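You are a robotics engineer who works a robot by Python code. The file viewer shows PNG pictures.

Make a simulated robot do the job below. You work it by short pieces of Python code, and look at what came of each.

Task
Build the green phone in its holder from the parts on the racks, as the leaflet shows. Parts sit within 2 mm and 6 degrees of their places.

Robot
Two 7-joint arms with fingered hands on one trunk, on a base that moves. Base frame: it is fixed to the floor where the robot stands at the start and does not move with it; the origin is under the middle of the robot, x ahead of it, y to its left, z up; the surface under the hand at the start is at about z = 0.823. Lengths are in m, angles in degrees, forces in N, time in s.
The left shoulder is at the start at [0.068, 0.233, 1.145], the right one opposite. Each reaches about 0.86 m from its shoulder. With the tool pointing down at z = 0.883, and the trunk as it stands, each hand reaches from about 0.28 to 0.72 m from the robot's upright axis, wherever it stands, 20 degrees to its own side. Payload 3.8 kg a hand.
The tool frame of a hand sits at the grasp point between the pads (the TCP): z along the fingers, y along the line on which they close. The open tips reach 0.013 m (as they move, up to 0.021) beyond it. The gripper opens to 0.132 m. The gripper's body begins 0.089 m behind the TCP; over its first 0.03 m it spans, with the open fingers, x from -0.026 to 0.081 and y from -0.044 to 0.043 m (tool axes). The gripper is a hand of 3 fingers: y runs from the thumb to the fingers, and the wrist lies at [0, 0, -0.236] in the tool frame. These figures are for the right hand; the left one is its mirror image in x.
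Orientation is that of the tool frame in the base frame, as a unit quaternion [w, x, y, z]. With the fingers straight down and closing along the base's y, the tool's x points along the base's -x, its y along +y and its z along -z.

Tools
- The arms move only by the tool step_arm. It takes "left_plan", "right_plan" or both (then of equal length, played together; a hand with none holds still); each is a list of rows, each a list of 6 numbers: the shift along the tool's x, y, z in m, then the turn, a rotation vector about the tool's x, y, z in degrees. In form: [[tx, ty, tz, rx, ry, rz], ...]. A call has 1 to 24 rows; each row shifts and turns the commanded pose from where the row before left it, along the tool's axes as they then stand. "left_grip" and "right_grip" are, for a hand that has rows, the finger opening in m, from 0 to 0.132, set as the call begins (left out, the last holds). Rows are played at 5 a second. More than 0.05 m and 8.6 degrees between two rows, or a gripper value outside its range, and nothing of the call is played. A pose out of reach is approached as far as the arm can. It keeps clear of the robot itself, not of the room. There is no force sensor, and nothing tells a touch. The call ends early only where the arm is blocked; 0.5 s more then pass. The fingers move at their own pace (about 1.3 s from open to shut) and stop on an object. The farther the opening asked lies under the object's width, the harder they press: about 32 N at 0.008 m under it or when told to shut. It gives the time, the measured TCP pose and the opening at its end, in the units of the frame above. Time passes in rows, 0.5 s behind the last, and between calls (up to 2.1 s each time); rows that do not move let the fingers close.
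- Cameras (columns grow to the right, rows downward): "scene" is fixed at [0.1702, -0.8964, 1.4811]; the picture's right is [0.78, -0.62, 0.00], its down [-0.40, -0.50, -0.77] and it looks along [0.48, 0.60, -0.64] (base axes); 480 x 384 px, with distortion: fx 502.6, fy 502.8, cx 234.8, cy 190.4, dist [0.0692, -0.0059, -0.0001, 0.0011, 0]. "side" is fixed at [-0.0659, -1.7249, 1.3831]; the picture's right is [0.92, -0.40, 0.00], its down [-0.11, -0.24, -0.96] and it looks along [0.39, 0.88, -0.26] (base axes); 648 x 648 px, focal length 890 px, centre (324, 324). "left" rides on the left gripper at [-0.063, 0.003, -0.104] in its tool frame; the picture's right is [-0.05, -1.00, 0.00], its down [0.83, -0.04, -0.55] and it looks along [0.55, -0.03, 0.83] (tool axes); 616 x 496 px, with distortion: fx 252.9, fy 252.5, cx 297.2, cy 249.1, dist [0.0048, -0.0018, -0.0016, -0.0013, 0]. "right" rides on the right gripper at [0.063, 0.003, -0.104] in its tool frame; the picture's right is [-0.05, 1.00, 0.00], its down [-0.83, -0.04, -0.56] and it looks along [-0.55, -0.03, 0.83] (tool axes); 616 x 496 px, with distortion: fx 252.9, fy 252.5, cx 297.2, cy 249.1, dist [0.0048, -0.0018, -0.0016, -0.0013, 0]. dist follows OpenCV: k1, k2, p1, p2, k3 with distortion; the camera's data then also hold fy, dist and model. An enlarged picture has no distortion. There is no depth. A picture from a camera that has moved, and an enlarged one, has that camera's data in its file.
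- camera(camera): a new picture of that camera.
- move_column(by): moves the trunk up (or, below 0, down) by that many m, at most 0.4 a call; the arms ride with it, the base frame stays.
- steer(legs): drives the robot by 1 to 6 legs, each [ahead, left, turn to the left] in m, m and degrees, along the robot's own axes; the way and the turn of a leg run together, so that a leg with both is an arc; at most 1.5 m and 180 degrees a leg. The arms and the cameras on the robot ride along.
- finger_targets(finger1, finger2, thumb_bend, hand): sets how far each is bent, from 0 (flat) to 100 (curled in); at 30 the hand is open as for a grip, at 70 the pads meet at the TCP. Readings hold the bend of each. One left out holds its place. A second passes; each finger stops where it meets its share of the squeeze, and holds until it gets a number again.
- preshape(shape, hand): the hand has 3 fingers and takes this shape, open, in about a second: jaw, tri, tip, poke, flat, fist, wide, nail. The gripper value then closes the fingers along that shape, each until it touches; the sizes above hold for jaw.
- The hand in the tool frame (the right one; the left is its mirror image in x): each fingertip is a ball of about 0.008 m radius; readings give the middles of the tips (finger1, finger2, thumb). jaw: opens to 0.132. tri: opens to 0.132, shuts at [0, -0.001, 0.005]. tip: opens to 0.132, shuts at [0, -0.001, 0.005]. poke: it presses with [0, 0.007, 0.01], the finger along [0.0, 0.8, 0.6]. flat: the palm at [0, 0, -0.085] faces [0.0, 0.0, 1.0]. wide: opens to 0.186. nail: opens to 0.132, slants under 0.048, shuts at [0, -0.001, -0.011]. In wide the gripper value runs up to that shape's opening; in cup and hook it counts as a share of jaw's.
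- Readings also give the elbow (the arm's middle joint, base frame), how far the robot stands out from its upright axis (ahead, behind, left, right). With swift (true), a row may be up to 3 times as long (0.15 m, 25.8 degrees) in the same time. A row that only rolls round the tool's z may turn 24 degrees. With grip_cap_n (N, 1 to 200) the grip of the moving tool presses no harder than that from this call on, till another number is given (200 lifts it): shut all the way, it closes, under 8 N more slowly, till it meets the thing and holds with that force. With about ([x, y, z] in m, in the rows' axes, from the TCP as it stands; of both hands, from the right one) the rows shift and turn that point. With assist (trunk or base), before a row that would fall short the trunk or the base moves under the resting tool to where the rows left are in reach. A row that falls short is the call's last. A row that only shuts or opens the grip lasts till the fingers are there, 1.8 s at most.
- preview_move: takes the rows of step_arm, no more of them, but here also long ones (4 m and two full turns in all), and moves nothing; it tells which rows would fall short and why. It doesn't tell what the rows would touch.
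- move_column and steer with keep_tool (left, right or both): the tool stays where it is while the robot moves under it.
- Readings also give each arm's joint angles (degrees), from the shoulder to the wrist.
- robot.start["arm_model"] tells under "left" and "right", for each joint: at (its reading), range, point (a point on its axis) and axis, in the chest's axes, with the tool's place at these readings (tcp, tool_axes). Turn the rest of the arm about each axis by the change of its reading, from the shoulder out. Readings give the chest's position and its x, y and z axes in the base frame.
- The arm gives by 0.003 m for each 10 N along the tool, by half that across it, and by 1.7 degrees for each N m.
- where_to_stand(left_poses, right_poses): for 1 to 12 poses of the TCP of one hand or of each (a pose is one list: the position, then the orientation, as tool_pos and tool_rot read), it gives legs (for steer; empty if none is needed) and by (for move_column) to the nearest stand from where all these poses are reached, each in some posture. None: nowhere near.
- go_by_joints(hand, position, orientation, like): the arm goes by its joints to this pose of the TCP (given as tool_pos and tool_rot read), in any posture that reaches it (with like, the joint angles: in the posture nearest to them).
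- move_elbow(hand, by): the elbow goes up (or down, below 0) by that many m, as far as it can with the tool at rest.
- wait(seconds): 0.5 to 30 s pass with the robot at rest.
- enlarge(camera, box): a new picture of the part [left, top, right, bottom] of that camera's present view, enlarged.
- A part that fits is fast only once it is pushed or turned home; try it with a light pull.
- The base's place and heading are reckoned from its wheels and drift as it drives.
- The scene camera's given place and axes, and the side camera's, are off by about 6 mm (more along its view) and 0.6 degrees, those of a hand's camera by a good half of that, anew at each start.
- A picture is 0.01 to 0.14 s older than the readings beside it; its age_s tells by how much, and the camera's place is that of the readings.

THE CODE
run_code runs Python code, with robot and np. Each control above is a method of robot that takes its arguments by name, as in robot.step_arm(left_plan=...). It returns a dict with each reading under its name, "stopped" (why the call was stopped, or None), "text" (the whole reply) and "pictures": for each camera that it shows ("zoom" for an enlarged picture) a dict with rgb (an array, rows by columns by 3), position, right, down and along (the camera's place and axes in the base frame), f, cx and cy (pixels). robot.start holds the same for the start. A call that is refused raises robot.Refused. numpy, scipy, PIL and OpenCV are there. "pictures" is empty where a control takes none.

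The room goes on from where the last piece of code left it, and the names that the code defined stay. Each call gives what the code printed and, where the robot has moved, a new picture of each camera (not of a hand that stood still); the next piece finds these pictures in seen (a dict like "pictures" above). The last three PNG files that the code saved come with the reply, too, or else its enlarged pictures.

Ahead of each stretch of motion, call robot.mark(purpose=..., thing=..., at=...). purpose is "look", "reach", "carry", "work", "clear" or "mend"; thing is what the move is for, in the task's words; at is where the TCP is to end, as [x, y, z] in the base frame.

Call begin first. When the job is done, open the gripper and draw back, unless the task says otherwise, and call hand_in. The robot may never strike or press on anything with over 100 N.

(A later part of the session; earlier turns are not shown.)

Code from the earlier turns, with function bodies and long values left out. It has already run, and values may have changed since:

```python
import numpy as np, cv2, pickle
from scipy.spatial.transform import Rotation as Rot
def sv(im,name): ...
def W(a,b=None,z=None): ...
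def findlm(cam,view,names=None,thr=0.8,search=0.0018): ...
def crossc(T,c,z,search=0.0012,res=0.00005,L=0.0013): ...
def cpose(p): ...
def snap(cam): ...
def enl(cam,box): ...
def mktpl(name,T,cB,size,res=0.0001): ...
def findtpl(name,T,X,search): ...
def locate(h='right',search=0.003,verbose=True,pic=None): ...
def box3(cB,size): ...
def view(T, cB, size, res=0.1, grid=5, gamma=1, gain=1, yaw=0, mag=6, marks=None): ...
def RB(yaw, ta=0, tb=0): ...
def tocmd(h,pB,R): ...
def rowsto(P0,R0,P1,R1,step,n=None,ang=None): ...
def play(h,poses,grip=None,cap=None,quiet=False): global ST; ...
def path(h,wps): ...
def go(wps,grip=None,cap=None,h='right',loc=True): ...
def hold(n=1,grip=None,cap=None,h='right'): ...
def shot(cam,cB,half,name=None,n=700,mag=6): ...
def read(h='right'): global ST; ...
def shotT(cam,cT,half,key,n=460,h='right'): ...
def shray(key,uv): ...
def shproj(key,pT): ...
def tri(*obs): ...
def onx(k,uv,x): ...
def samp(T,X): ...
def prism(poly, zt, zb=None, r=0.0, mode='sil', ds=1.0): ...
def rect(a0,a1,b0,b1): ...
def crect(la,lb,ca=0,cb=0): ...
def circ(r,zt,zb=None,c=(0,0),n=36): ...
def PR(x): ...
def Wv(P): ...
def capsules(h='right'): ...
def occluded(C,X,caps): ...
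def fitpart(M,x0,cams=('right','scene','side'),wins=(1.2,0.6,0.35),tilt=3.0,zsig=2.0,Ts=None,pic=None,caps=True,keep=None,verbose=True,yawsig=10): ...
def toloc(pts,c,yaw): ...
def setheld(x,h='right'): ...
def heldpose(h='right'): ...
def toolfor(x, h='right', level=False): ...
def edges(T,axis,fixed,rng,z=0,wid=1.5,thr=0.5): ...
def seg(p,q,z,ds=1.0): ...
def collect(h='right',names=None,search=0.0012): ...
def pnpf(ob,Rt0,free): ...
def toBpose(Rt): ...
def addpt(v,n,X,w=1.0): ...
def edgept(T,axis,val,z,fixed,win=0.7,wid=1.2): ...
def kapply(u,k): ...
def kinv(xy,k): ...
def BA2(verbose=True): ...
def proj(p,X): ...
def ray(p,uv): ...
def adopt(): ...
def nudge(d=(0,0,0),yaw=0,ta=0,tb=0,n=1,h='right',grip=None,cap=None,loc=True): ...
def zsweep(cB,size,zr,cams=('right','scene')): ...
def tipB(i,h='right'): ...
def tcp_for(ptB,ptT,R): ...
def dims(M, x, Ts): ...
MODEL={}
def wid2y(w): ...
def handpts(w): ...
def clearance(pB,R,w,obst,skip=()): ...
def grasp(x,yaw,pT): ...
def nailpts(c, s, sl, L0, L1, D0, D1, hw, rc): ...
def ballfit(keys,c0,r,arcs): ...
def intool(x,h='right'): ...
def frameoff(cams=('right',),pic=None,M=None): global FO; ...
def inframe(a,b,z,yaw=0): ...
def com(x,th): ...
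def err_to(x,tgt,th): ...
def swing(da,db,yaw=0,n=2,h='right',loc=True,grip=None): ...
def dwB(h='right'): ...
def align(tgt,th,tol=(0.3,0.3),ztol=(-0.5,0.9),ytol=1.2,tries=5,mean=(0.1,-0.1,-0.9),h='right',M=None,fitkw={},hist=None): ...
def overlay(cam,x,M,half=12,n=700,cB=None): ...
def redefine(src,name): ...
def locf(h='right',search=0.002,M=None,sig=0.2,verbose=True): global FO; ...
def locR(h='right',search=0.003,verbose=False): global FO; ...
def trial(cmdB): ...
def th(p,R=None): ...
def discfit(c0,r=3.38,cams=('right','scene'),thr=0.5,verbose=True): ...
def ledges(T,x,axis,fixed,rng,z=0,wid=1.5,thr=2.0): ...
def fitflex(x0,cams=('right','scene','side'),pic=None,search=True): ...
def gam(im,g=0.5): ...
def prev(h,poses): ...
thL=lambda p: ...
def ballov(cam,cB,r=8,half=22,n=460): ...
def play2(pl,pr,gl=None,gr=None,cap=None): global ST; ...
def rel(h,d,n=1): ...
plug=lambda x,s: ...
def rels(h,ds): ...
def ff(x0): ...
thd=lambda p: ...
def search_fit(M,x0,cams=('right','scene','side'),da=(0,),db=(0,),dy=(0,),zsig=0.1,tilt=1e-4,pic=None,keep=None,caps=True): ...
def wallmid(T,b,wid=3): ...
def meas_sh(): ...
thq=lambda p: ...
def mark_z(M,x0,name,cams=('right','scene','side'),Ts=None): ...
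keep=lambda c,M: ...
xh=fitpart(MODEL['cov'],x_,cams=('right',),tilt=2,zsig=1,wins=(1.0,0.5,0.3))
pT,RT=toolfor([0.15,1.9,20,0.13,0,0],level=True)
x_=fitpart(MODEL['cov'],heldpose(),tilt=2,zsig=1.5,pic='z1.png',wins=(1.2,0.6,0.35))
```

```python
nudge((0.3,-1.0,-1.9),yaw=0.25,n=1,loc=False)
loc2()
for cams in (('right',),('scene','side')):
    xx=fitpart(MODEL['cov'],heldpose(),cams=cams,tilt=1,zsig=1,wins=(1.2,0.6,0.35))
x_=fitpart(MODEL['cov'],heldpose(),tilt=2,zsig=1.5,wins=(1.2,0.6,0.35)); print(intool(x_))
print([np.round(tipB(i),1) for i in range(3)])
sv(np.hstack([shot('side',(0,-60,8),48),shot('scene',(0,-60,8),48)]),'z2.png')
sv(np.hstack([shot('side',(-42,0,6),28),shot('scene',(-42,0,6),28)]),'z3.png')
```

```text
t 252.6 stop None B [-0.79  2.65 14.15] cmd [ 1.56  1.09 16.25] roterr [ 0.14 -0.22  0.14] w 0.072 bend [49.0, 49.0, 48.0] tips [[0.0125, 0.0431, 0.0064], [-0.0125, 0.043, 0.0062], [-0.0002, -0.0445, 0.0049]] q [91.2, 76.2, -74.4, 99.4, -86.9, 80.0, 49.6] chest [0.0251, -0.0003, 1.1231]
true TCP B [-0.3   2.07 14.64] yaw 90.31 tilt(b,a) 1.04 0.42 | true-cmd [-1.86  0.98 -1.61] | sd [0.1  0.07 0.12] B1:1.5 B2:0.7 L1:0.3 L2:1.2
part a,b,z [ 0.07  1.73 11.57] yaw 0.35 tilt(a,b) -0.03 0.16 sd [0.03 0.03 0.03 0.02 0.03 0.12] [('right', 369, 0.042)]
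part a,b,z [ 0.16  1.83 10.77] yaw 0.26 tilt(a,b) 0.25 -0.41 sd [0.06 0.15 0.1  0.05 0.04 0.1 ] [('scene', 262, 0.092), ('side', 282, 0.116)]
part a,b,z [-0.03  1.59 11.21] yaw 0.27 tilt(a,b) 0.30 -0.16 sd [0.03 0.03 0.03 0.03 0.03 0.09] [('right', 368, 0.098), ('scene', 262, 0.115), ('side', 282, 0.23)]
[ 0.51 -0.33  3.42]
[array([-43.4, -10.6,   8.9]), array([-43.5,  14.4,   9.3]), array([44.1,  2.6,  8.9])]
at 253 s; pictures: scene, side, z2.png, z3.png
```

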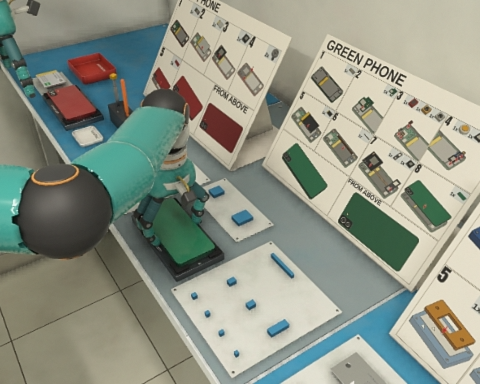

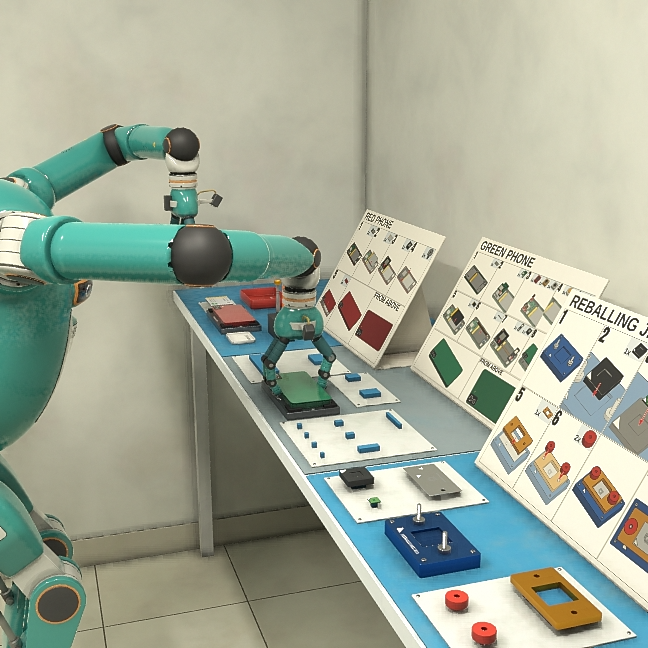

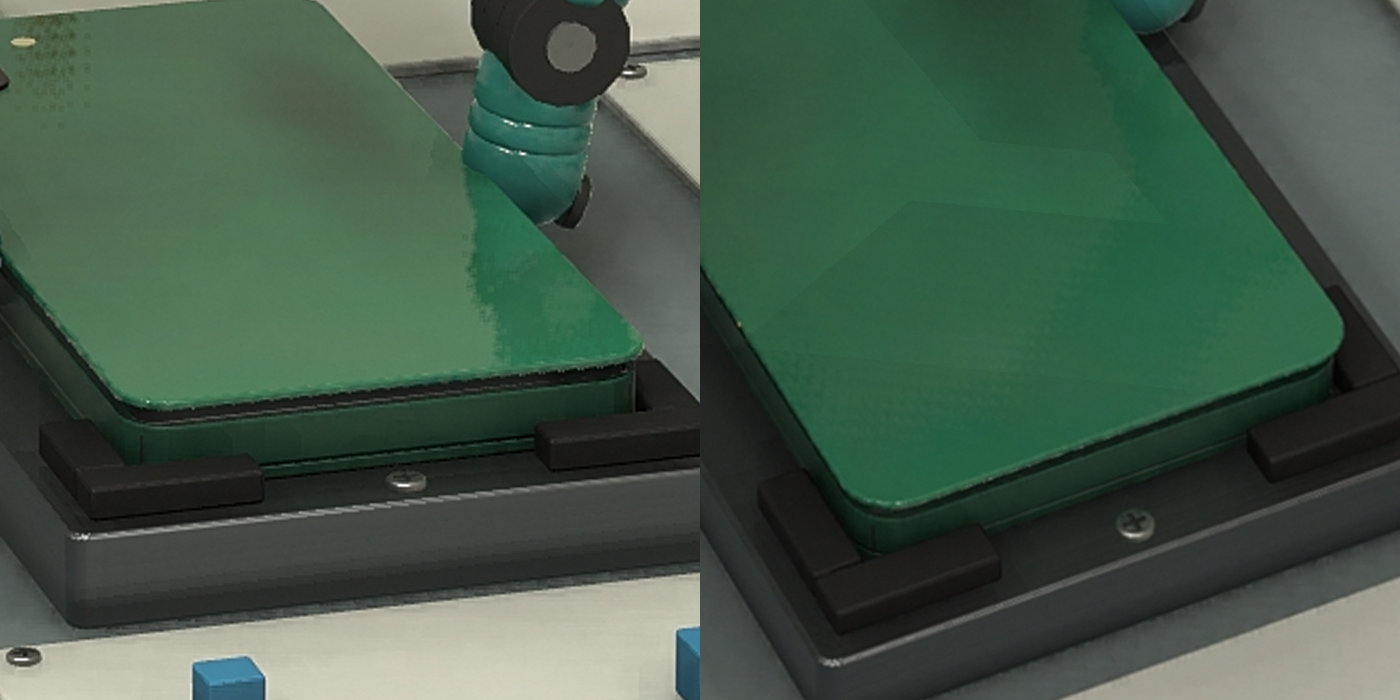

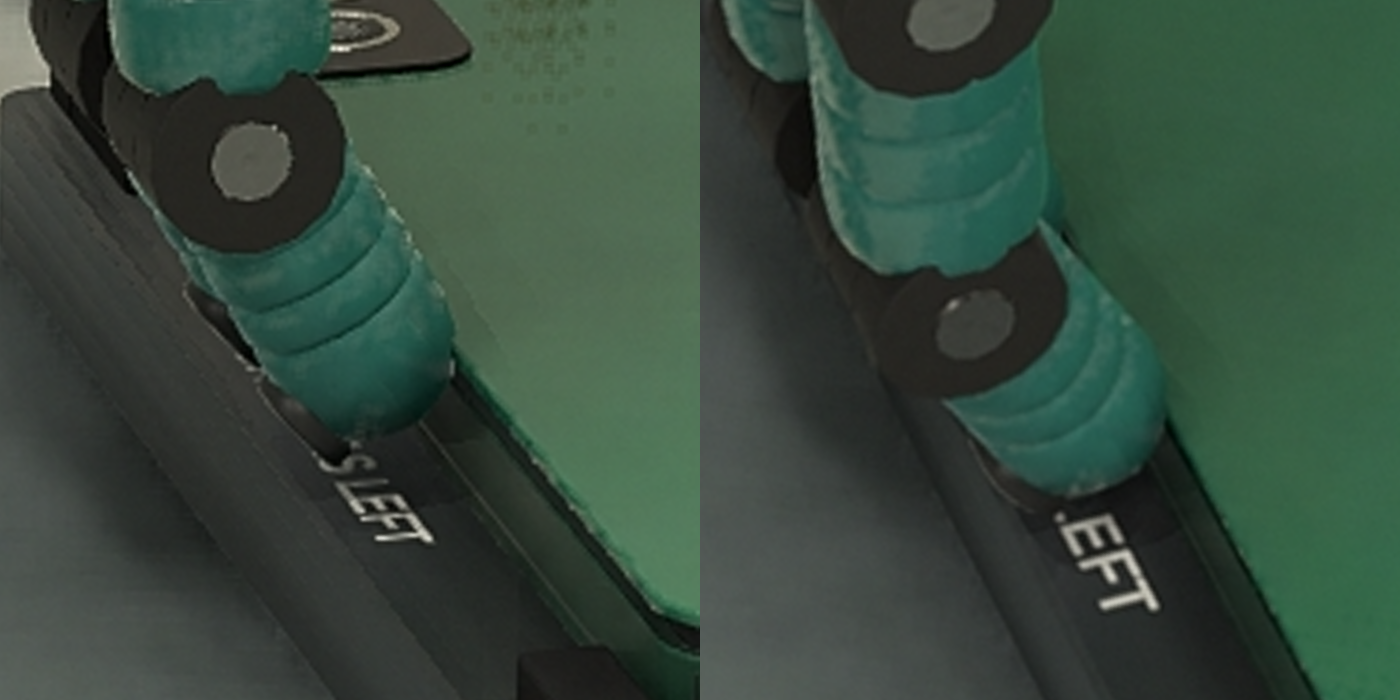

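```python
hold(1,grip=0.087,cap=200)
loc2()
x0=[0.1,1.8,8.2,0.2,0,0]
for cams in (('right',),('scene','side')):
    xx=fitpart(MODEL['cov'],x0,cams=cams,tilt=1,zsig=1,wins=(1.5,0.7,0.35))
x_=fitpart(MODEL['cov'],x0,tilt=2,zsig=1.5,wins=(1.5,0.7,0.35),pic='z1.png')
print([np.round(tipB(i),1) for i in range(3)])
sv(np.hstack([shot('side',(0,-60,8),48),shot('scene',(0,-60,8),48)]),'z2.png')
sv(np.hstack([shot('side',(-25,55,6),40),shot('scene',(-25,55,6),40)]),'z3.png')
```

```text
t 253.8 stop None B [-0.8   2.75 14.15] cmd [ 1.56  1.09 16.25] roterr [ 0.14 -0.22  0.14] w 0.0855 bend [44.0, 44.0, 45.0] tips [[0.0122, 0.0509, 0.0058], [-0.0122, 0.0507, 0.0063], [0.0001, -0.0515, 0.0048]] q [91.2, 76.2, -74.4, 99.5, -86.9, 80.0, 49.7] chest [0.0251, -0.0003, 1.1231]
true TCP B [-0.39  2.18 14.62] yaw 90.29 tilt(b,a) 1.02 0.41 | true-cmd [-1.96  1.09 -1.63] | sd [0.06 0.05 0.07] B1:1.7 B2:0.7 L1:0.1 L2:0.9 T1:0.4 T2:0.6
part a,b,z [-0.22  1.79  9.21] yaw 0.32 tilt(a,b) -0.09 -0.03 sd [0.03 0.03 0.03 0.02 0.03 0.11] [('right', 414, 0.032)]
part a,b,z [-0.03  1.85  8.62] yaw 0.18 tilt(a,b) 0.01 -0.15 sd [0.07 0.13 0.09 0.05 0.03 0.1 ] [('scene', 303, 0.103), ('side', 336, 0.097)]
part a,b,z [-0.22  1.72  9.05] yaw 0.30 tilt(a,b) 0.04 -0.04 sd [0.02 0.03 0.03 0.02 0.02 0.06] [('right', 414, 0.063), ('scene', 302, 0.142), ('side', 334, 0.143)]
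[array([-51.3, -10.2,   9.6]), array([-51.3,  14.2,   9.3]), array([51. ,  2.4,  8.9])]
at 254 s; pictures: scene, right, side, z1.png, z2.png, z3.png
```

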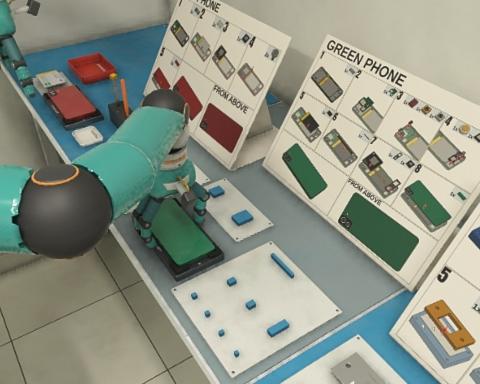

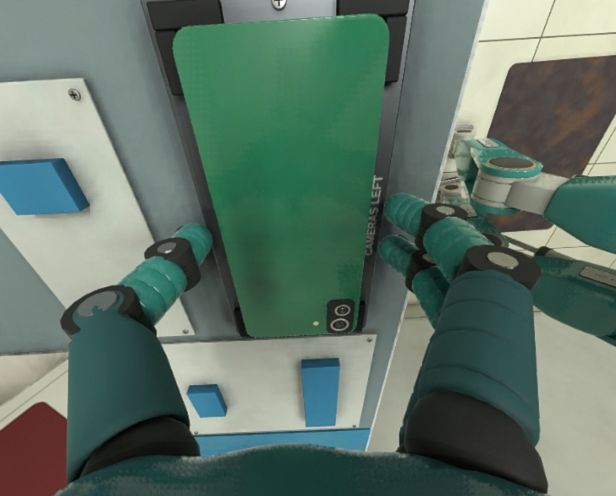

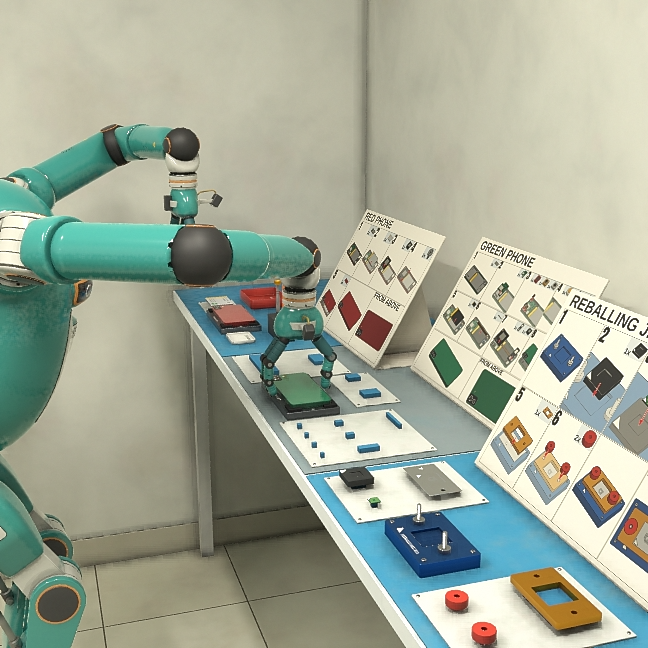

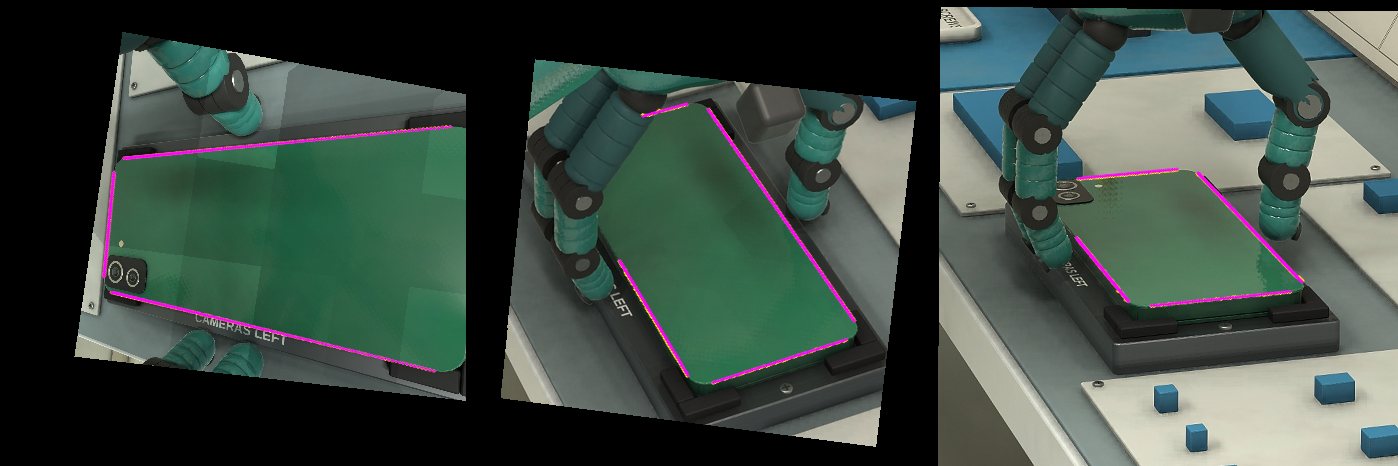

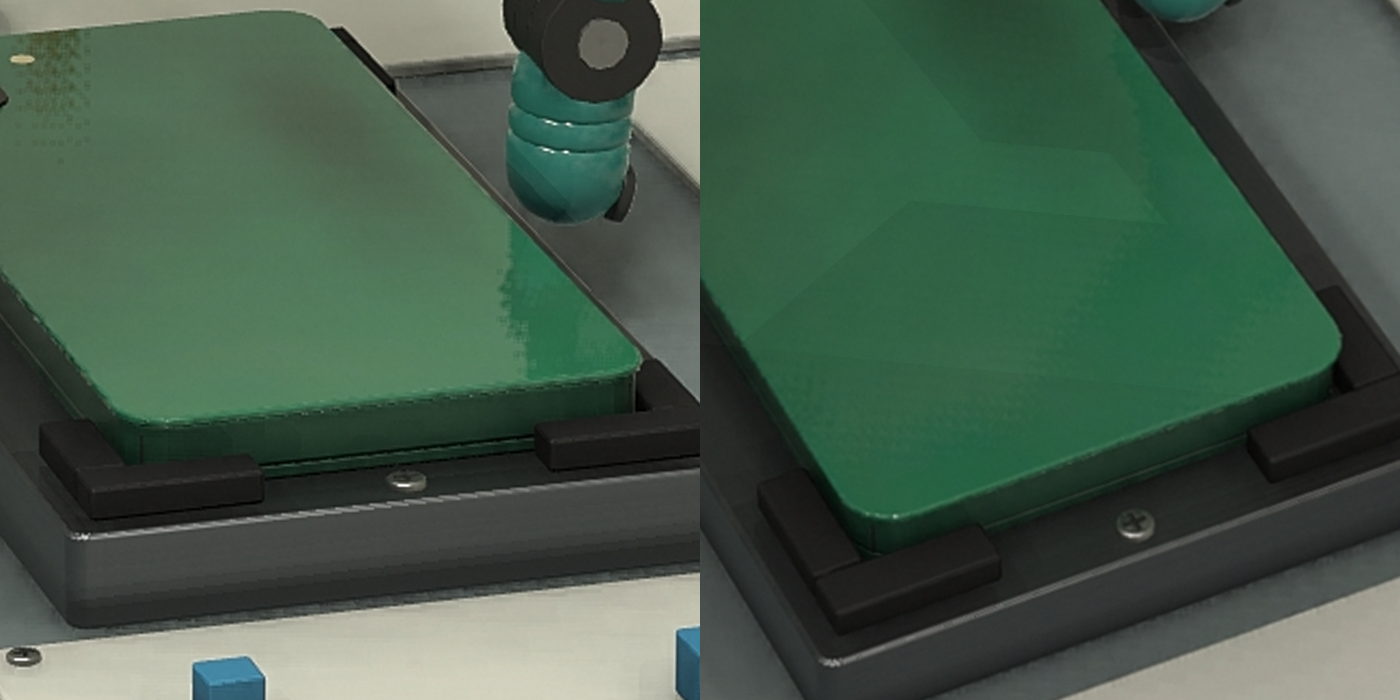

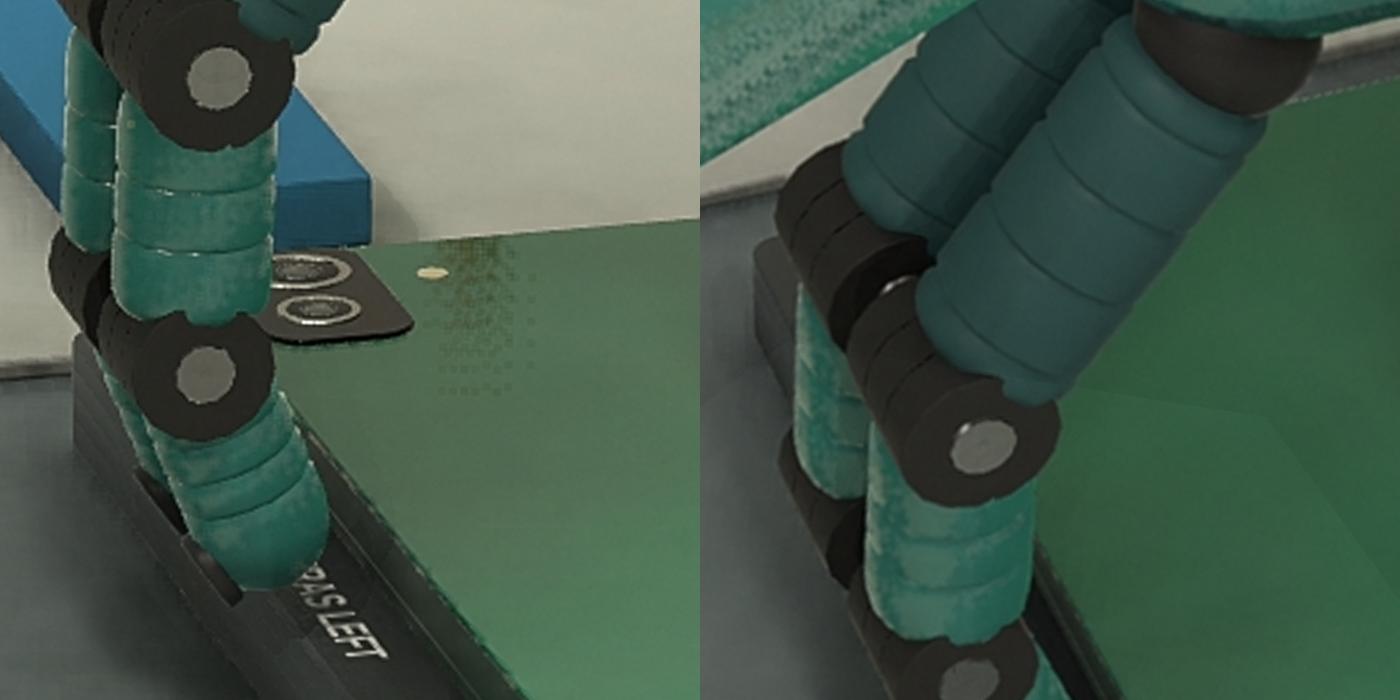

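```python
xcov=x_.copy()
robot.mark(purpose='reach',thing='green back cover',at=[float(v) for v in W((0.1,0,25))])
Rp=RB(90.2,0,1.3)
go([((-0.3,1.8,29),Rp,8)],loc=False)
go([((0.1,0,25.3),Rp,1.5)],grip=0.044,loc=False)
loc2()
print([np.round(tipB(i),1) for i in range(3)])
sv(np.hstack([shot('side',(-30,0,12),28),shot('side',(30,0,12),28)]),'z3.png')
for cams in (('right',),('scene','side')):
    xx=fitpart(MODEL['cov'],xcov,cams=cams,tilt=1,zsig=1,wins=(1.0,0.5,0.35))
sv(np.hstack([shot('side',(0,-78,6),42),shot('scene',(0,-78,6),42)]),'z2.png')
import shutil; shutil.copy('z2.png','cov_before.png')
```

```text
t 254.6 stop None B [-2.52  0.86 27.75] cmd [ 1.66  0.71 30.63] roterr [ 0.12 -0.12 -0.11] w 0.0855 bend [44.0, 44.0, 45.0] tips [[0.0122, 0.0509, 0.0058], [-0.0122, 0.0507, 0.0063], [0.0001, -0.0515, 0.0048]] q [92.4, 76.4, -73.8, 99.4, -86.0, 81.9, 49.7] chest [0.0251, -0.0003, 1.1231]
t 255.6 stop None B [-1.01 -1.09 26.25] cmd [ 2.06 -1.09 26.93] roterr [ 0.12 -0.12 -0.11] w 0.0487 bend [55.0, 56.0, 55.0] tips [[0.0125, 0.0322, 0.0068], [-0.0118, 0.0326, 0.0057], [0.0001, -0.0347, 0.0052]] q [92.1, 76.4, -73.9, 99.0, -86.2, 81.7, 49.2] chest [0.0251, -0.0003, 1.1231]
true TCP B [ 0.83 -0.27 25.19] yaw 90.26 tilt(b,a) 1.26 -0.02 | true-cmd [-1.22  0.82 -1.73] | sd [0.04 0.04 0.07] B1:1.6 B2:1.1 L1:1.1 L2:1.4 L4:1.8 H1:0.7 T2:0.6
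[array([-31.5, -12.9,  19.1]), array([-31.9,  11.4,  20.2]), array([35.4, -0.2, 19.2])]
part a,b,z [-0.29  1.85  9.19] yaw 0.23 tilt(a,b) -0.16 -0.71 sd [0.04 0.03 0.04 0.02 0.04 0.16] [('right', 292, 0.037)]
part a,b,z [-0.1   2.05  8.32] yaw 0.15 tilt(a,b) -0.06 -0.81 sd [0.06 0.14 0.09 0.04 0.04 0.08] [('scene', 327, 0.115), ('side', 348, 0.141)]
at 256 s; pictures: scene, right, side, z3.png, z2.png, cov_before.png
```

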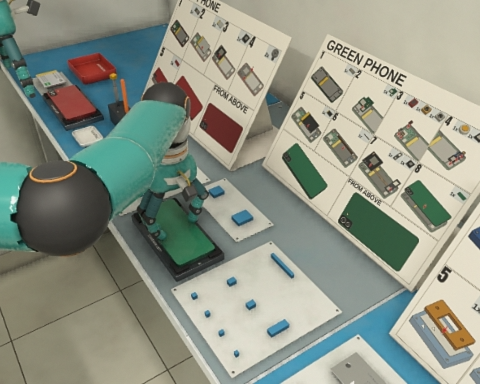

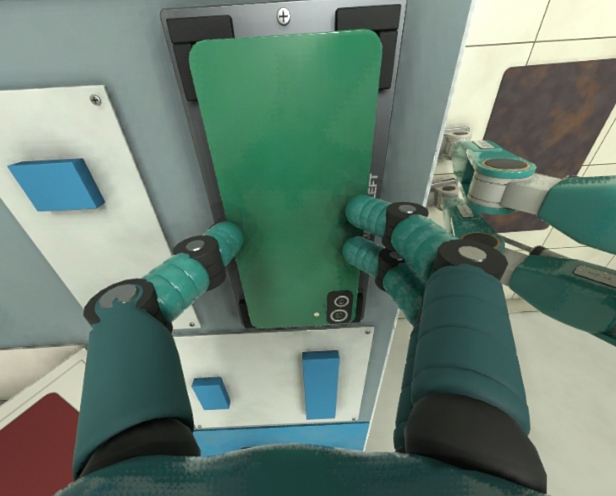

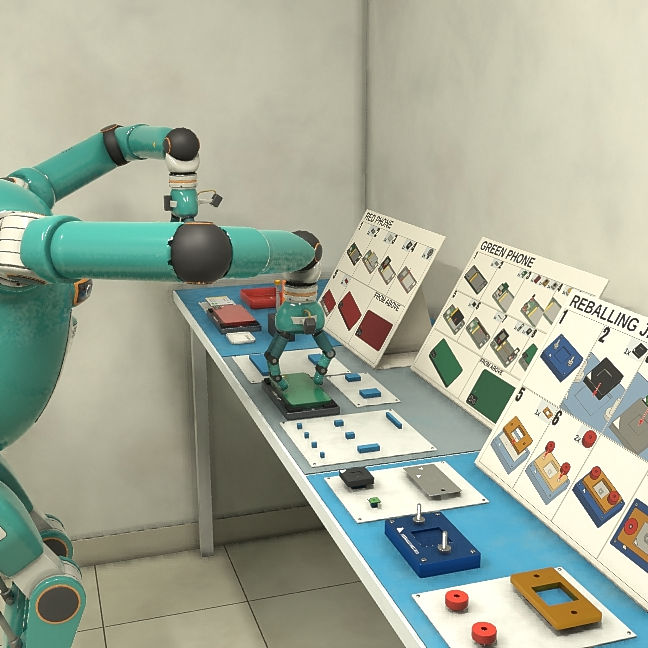

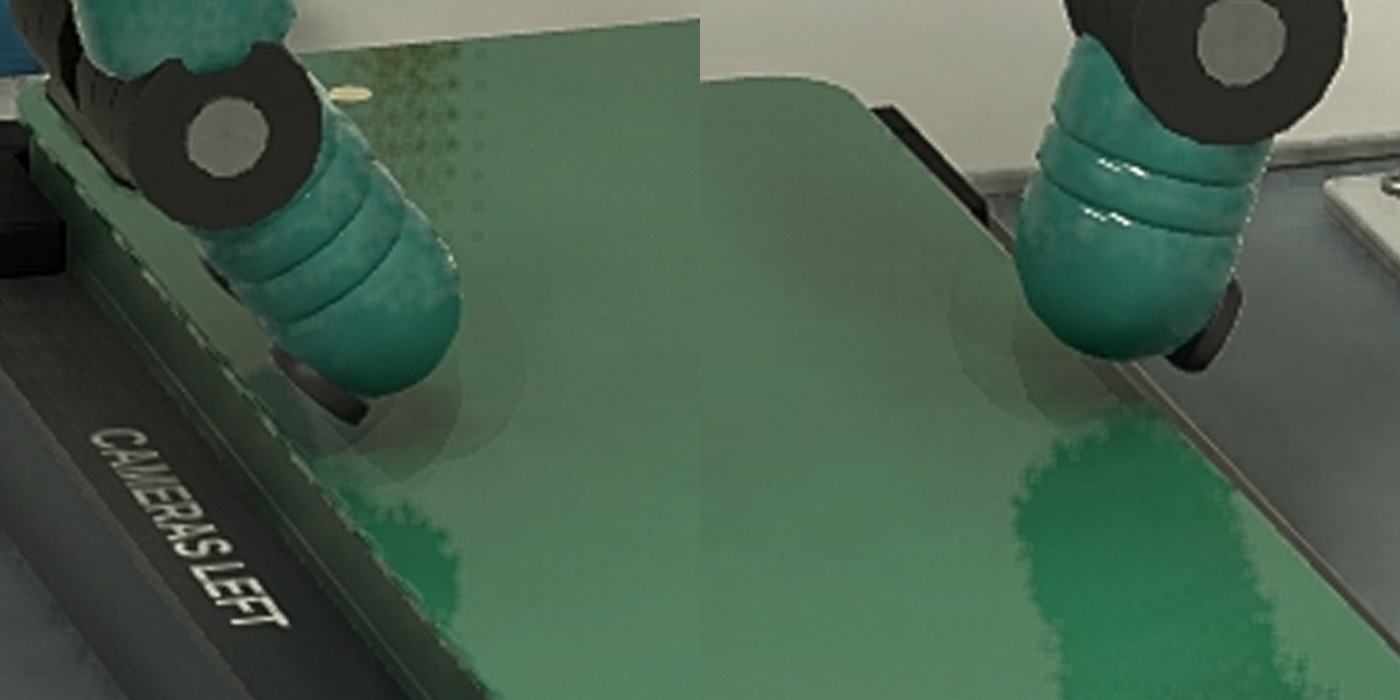

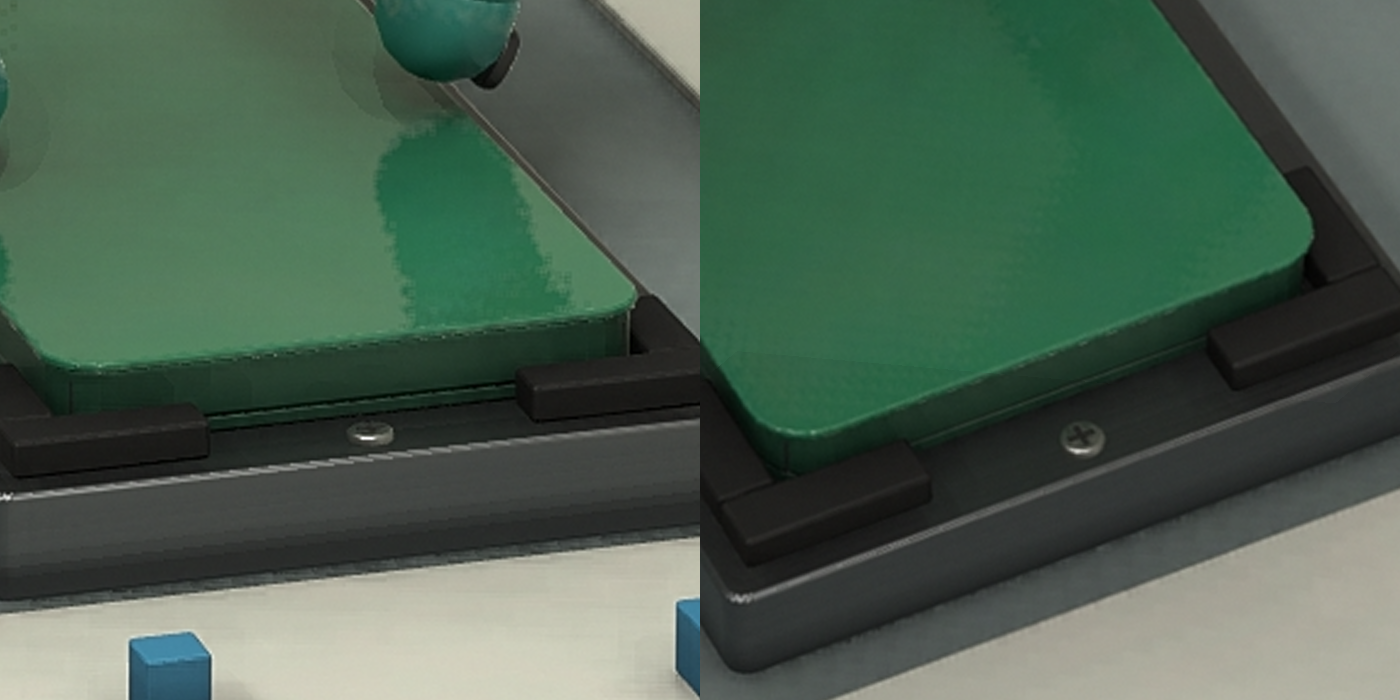

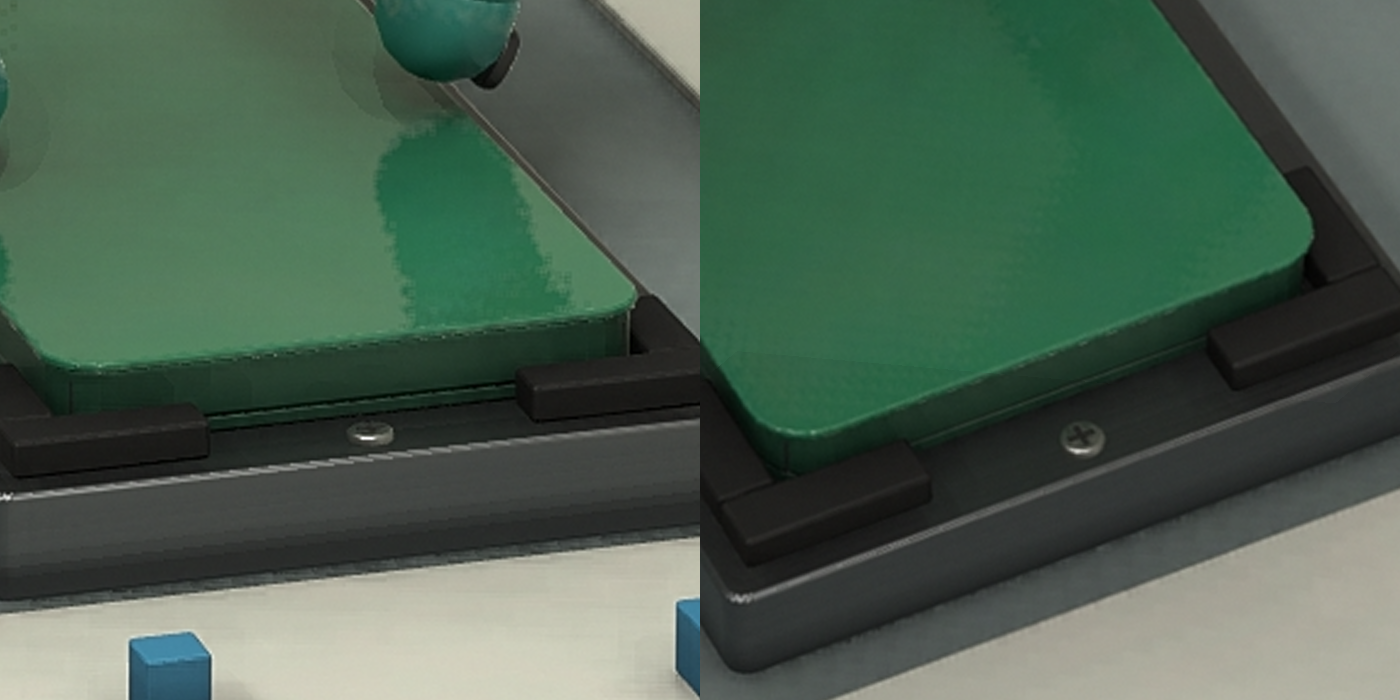

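```python
spots={'nr':(-32,-74,8.3),'fr':(32,-74,8.3),'fl':(32,78,8.3),'isl':(-26,64,9.3)}
def snaps():
    return {(c,k):shot(c,p,11,n=440) for c in('side','scene') for k,p in spots.items()}
SN0=snaps()
robot.mark(purpose='work',thing='green back cover',at=[float(v) for v in W((0.3,0,22.5))])
play('right',rels('right',[(-0.5,0,0),(-0.8,0,-0.5),(-0.8,0,-2.2),(-0.8,0,-4.2),(-0.8,0,-6.2),(-0.8,0,-8.2)]),grip=0.034)
loc2(search=0.006)
print([np.round(tipB(i),1) for i in range(3)])
SN1=snaps()
def cmp(A,B,name):
    rows=[]
    for c in('side','scene'):
        rows.append(np.hstack([cv2.resize(A[(c,k)],(350,350)) for k in spots])); rows.append(np.hstack([cv2.resize(B[(c,k)],(350,350)) for k in spots]))
    sv(np.vstack(rows),name)
cmp(SN0,SN1,'z1.png')
for cams in (('right',),('scene','side')):
    xx=fitpart(MODEL['cov'],xcov,cams=cams,tilt=1,zsig=1,wins=(1.0,0.5,0.35))
sv(np.hstack([shot('side',(-26,0,12),28),shot('side',(26,0,12),28)]),'z3.png')
```

```text
t 257.6 stop None B [-0.99 -1.29 22.25] cmd [ 1.26 -1.09 18.73] roterr [ 0.44 -0.14 -0.11] w 0.0343 bend [60.0, 60.0, 60.0] tips [[0.0118, 0.0252, 0.0051], [-0.0119, 0.0253, 0.0041], [0.0013, -0.0248, 0.0034]] q [91.6, 76.5, -73.9, 99.2, -86.7, 81.0, 49.4] chest [0.0248, 0.0005, 1.1255]
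true TCP B [ 0.77 -0.65 22.11] yaw 90.17 tilt(b,a) 0.85 0.04 | true-cmd [-0.49  0.44  3.39] | sd [0.04 0.04 0.07] B1:1.5 B2:1.1 B4:0.2 L1:1.1 L2:1.0 L4:1.6 H1:0.7 T2:0.7
[array([-24.5, -12.5,  17.4]), array([-24.6,  11.2,  18.4]), array([25.5, -1.9, 18.3])]
part a,b,z [-0.18  1.65  9.18] yaw 0.23 tilt(a,b) -0.17 -0.60 sd [0.04 0.04 0.04 0.02 0.04 0.17] [('right', 290, 0.031)]
part a,b,z [-0.02  1.74  8.22] yaw 0.28 tilt(a,b) -0.01 -0.84 sd [0.07 0.15 0.1  0.05 0.04 0.07] [('scene', 330, 0.148), ('side', 327, 0.098)]
at 258 s; pictures: scene, right, side, z1.png, z3.png
```

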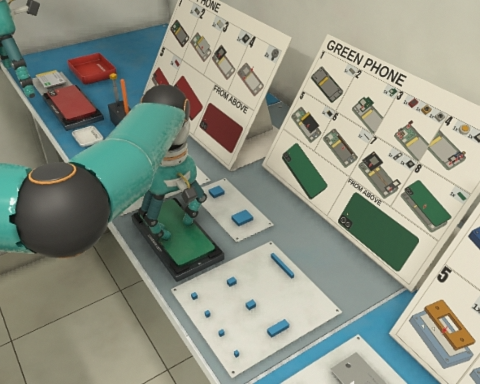

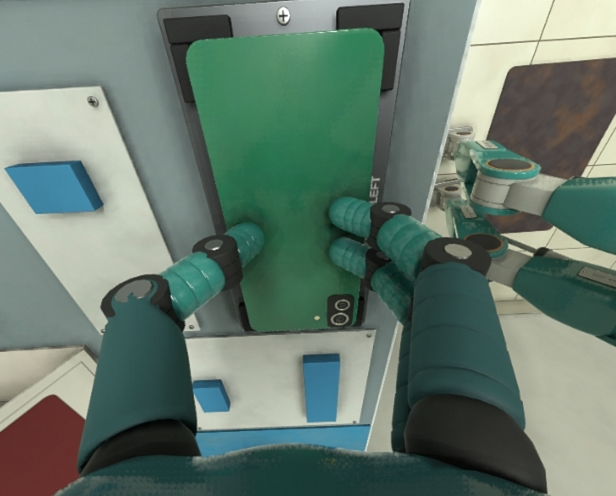

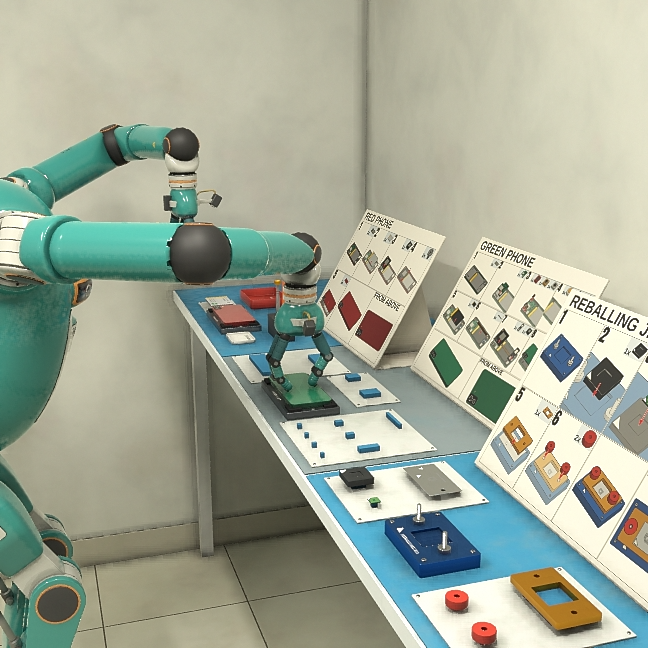

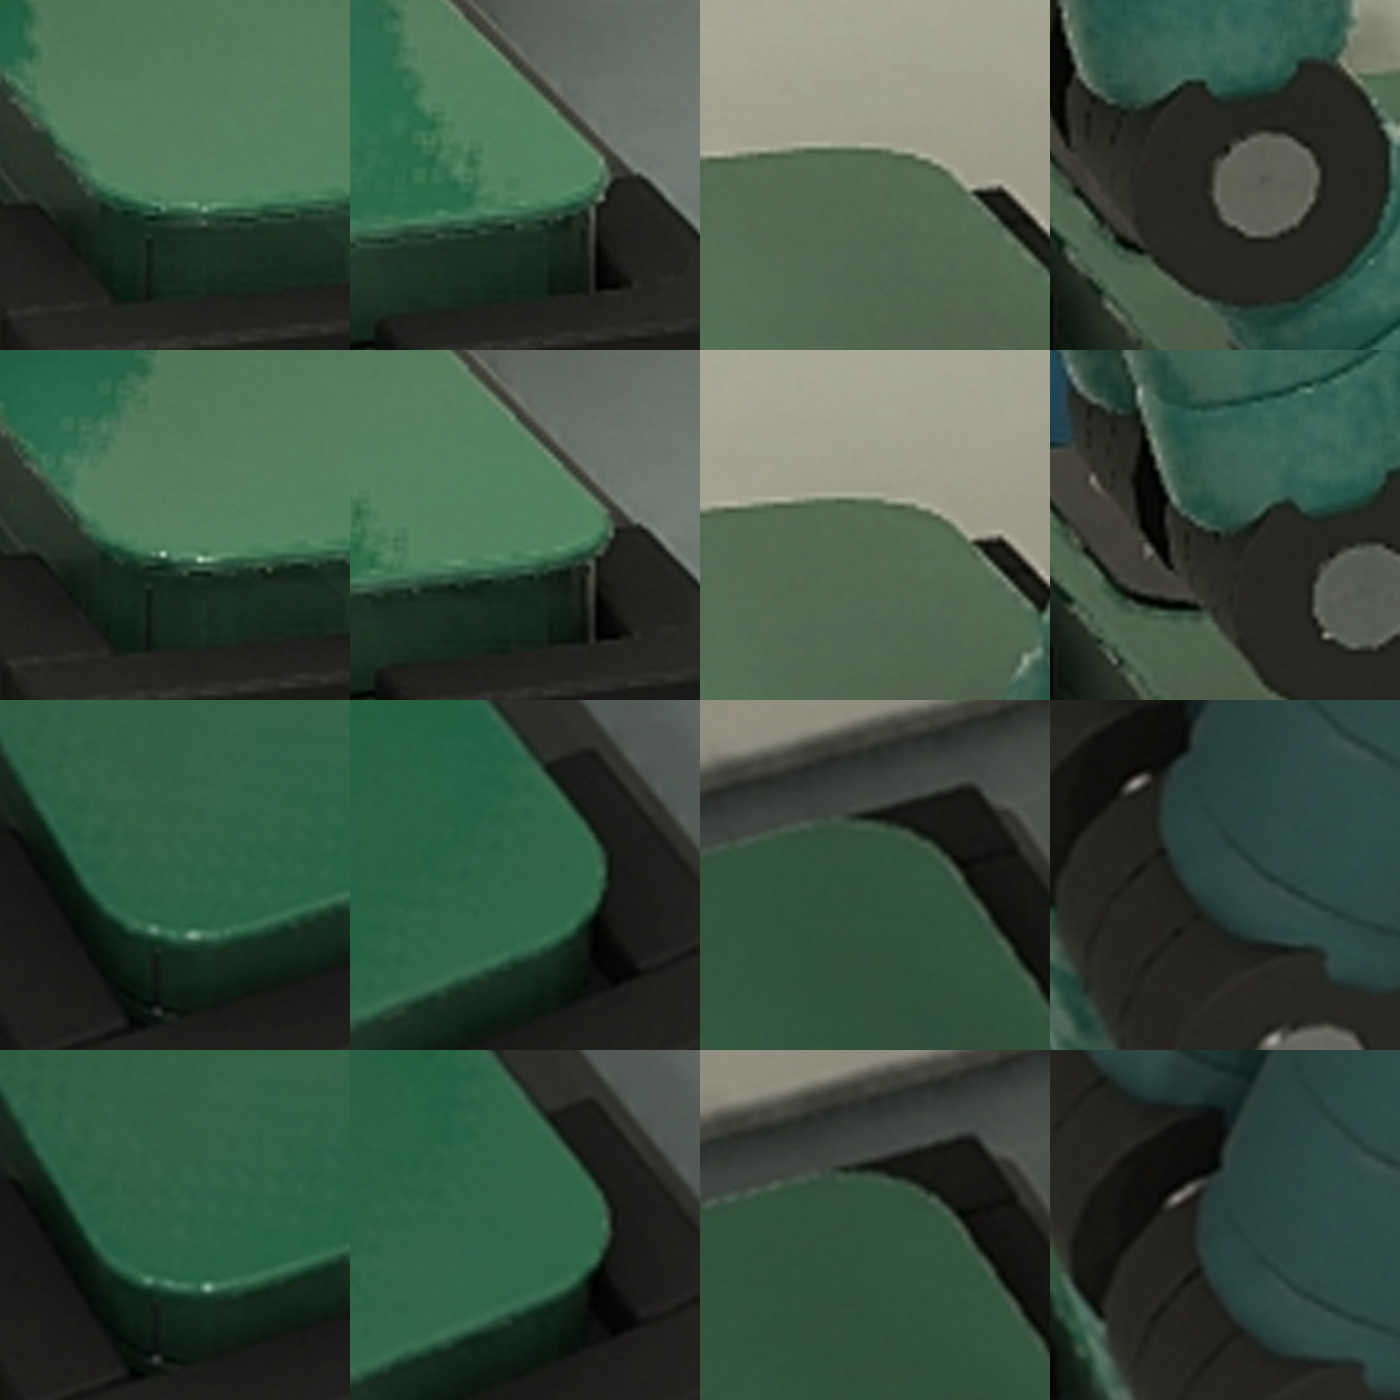

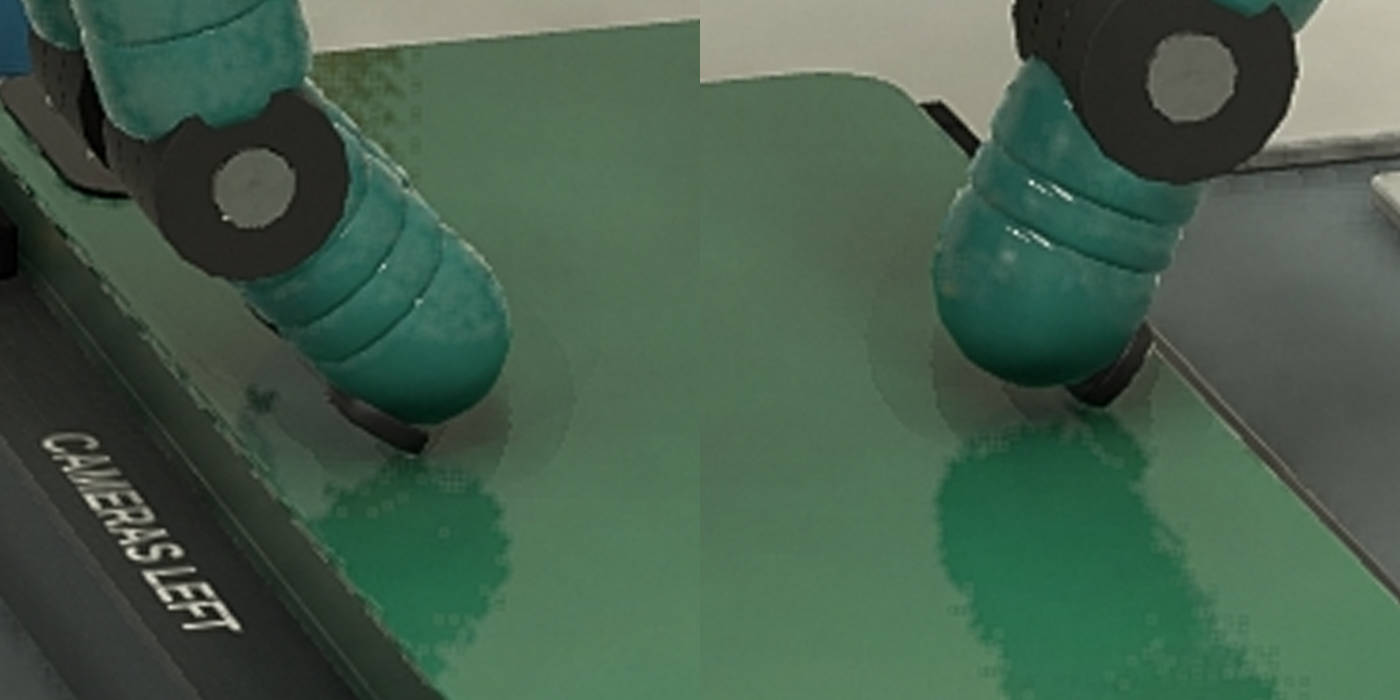

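```python
play('right',rels('right',[(0,0,-1.3),(0,0,-2.6)]))
loc2(search=0.006)
SN2=snaps()
cmp(SN1,SN2,'z1.png')
def sh(A,B):
    for k in A:
        if k[1]=='isl': continue
        g=lambda im:cv2.GaussianBlur((im[...,1].astype(np.float32)-im[...,0].astype(np.float32)),(0,0),2)
        a,b=g(A[k]),g(B[k]); M_=np.eye(2,3,dtype=np.float32)
        try:
            cc,M_=cv2.findTransformECC(a,b,M_,cv2.MOTION_TRANSLATION); print(k,np.round(M_[:,2]*0.05,2),round(cc,3))
        except Exception as e: print(k,'fail')
sh(SN1,SN2)
for cams in (('right',),('scene','side')):
    xx=fitpart(MODEL['cov'],xcov,cams=cams,tilt=1,zsig=1,wins=(1.0,0.5,0.35))
sv(np.hstack([shot('side',(0,-78,6),42),shot('side',(-36,0,6),42)]),'z2.png')
```

```text
t 258.3 stop None B [-0.5  -1.14 22.35] cmd [ 1.26 -1.09 16.13] roterr [ 0.85 -0.08  0.05] w 0.0337 bend [60.0, 60.0, 60.0] tips [[0.0118, 0.0252, 0.0051], [-0.0119, 0.0253, 0.0041], [0.0013, -0.0248, 0.0034]] q [91.6, 76.4, -73.8, 99.3, -87.0, 81.0, 49.7] chest [0.0244, 0.0004, 1.1255]
true TCP B [ 1.11 -0.46 22.27] yaw 90.05 tilt(b,a) 0.66 -0.07 | true-cmd [-0.15  0.63  6.14] | sd [0.04 0.04 0.07] B1:1.2 B2:1.0 B4:0.5 L1:1.3 L2:1.5 L4:1.6 H1:0.9 T2:0.5
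('side', 'nr') [ 0.08 -0.  ] 0.998
('side', 'fr') [-0.   -0.02] 0.998
('side', 'fl') [ 0.05 -0.01] 0.996
('scene', 'nr') [ 0.01 -0.08] 0.998
('scene', 'fr') [-0.02 -0.07] 0.999
('scene', 'fl') [ 0.02 -0.05] 0.998
part a,b,z [-0.17  1.7   9.16] yaw 0.24 tilt(a,b) -0.17 -0.62 sd [0.03 0.04 0.04 0.02 0.04 0.15] [('right', 290, 0.027)]
part a,b,z [0.04 1.87 8.23] yaw 0.27 tilt(a,b) -0.01 -0.77 sd [0.07 0.14 0.1  0.05 0.04 0.08] [('scene', 329, 0.147), ('side', 330, 0.096)]
at 258 s; pictures: scene, side, z1.png, z2.png
```

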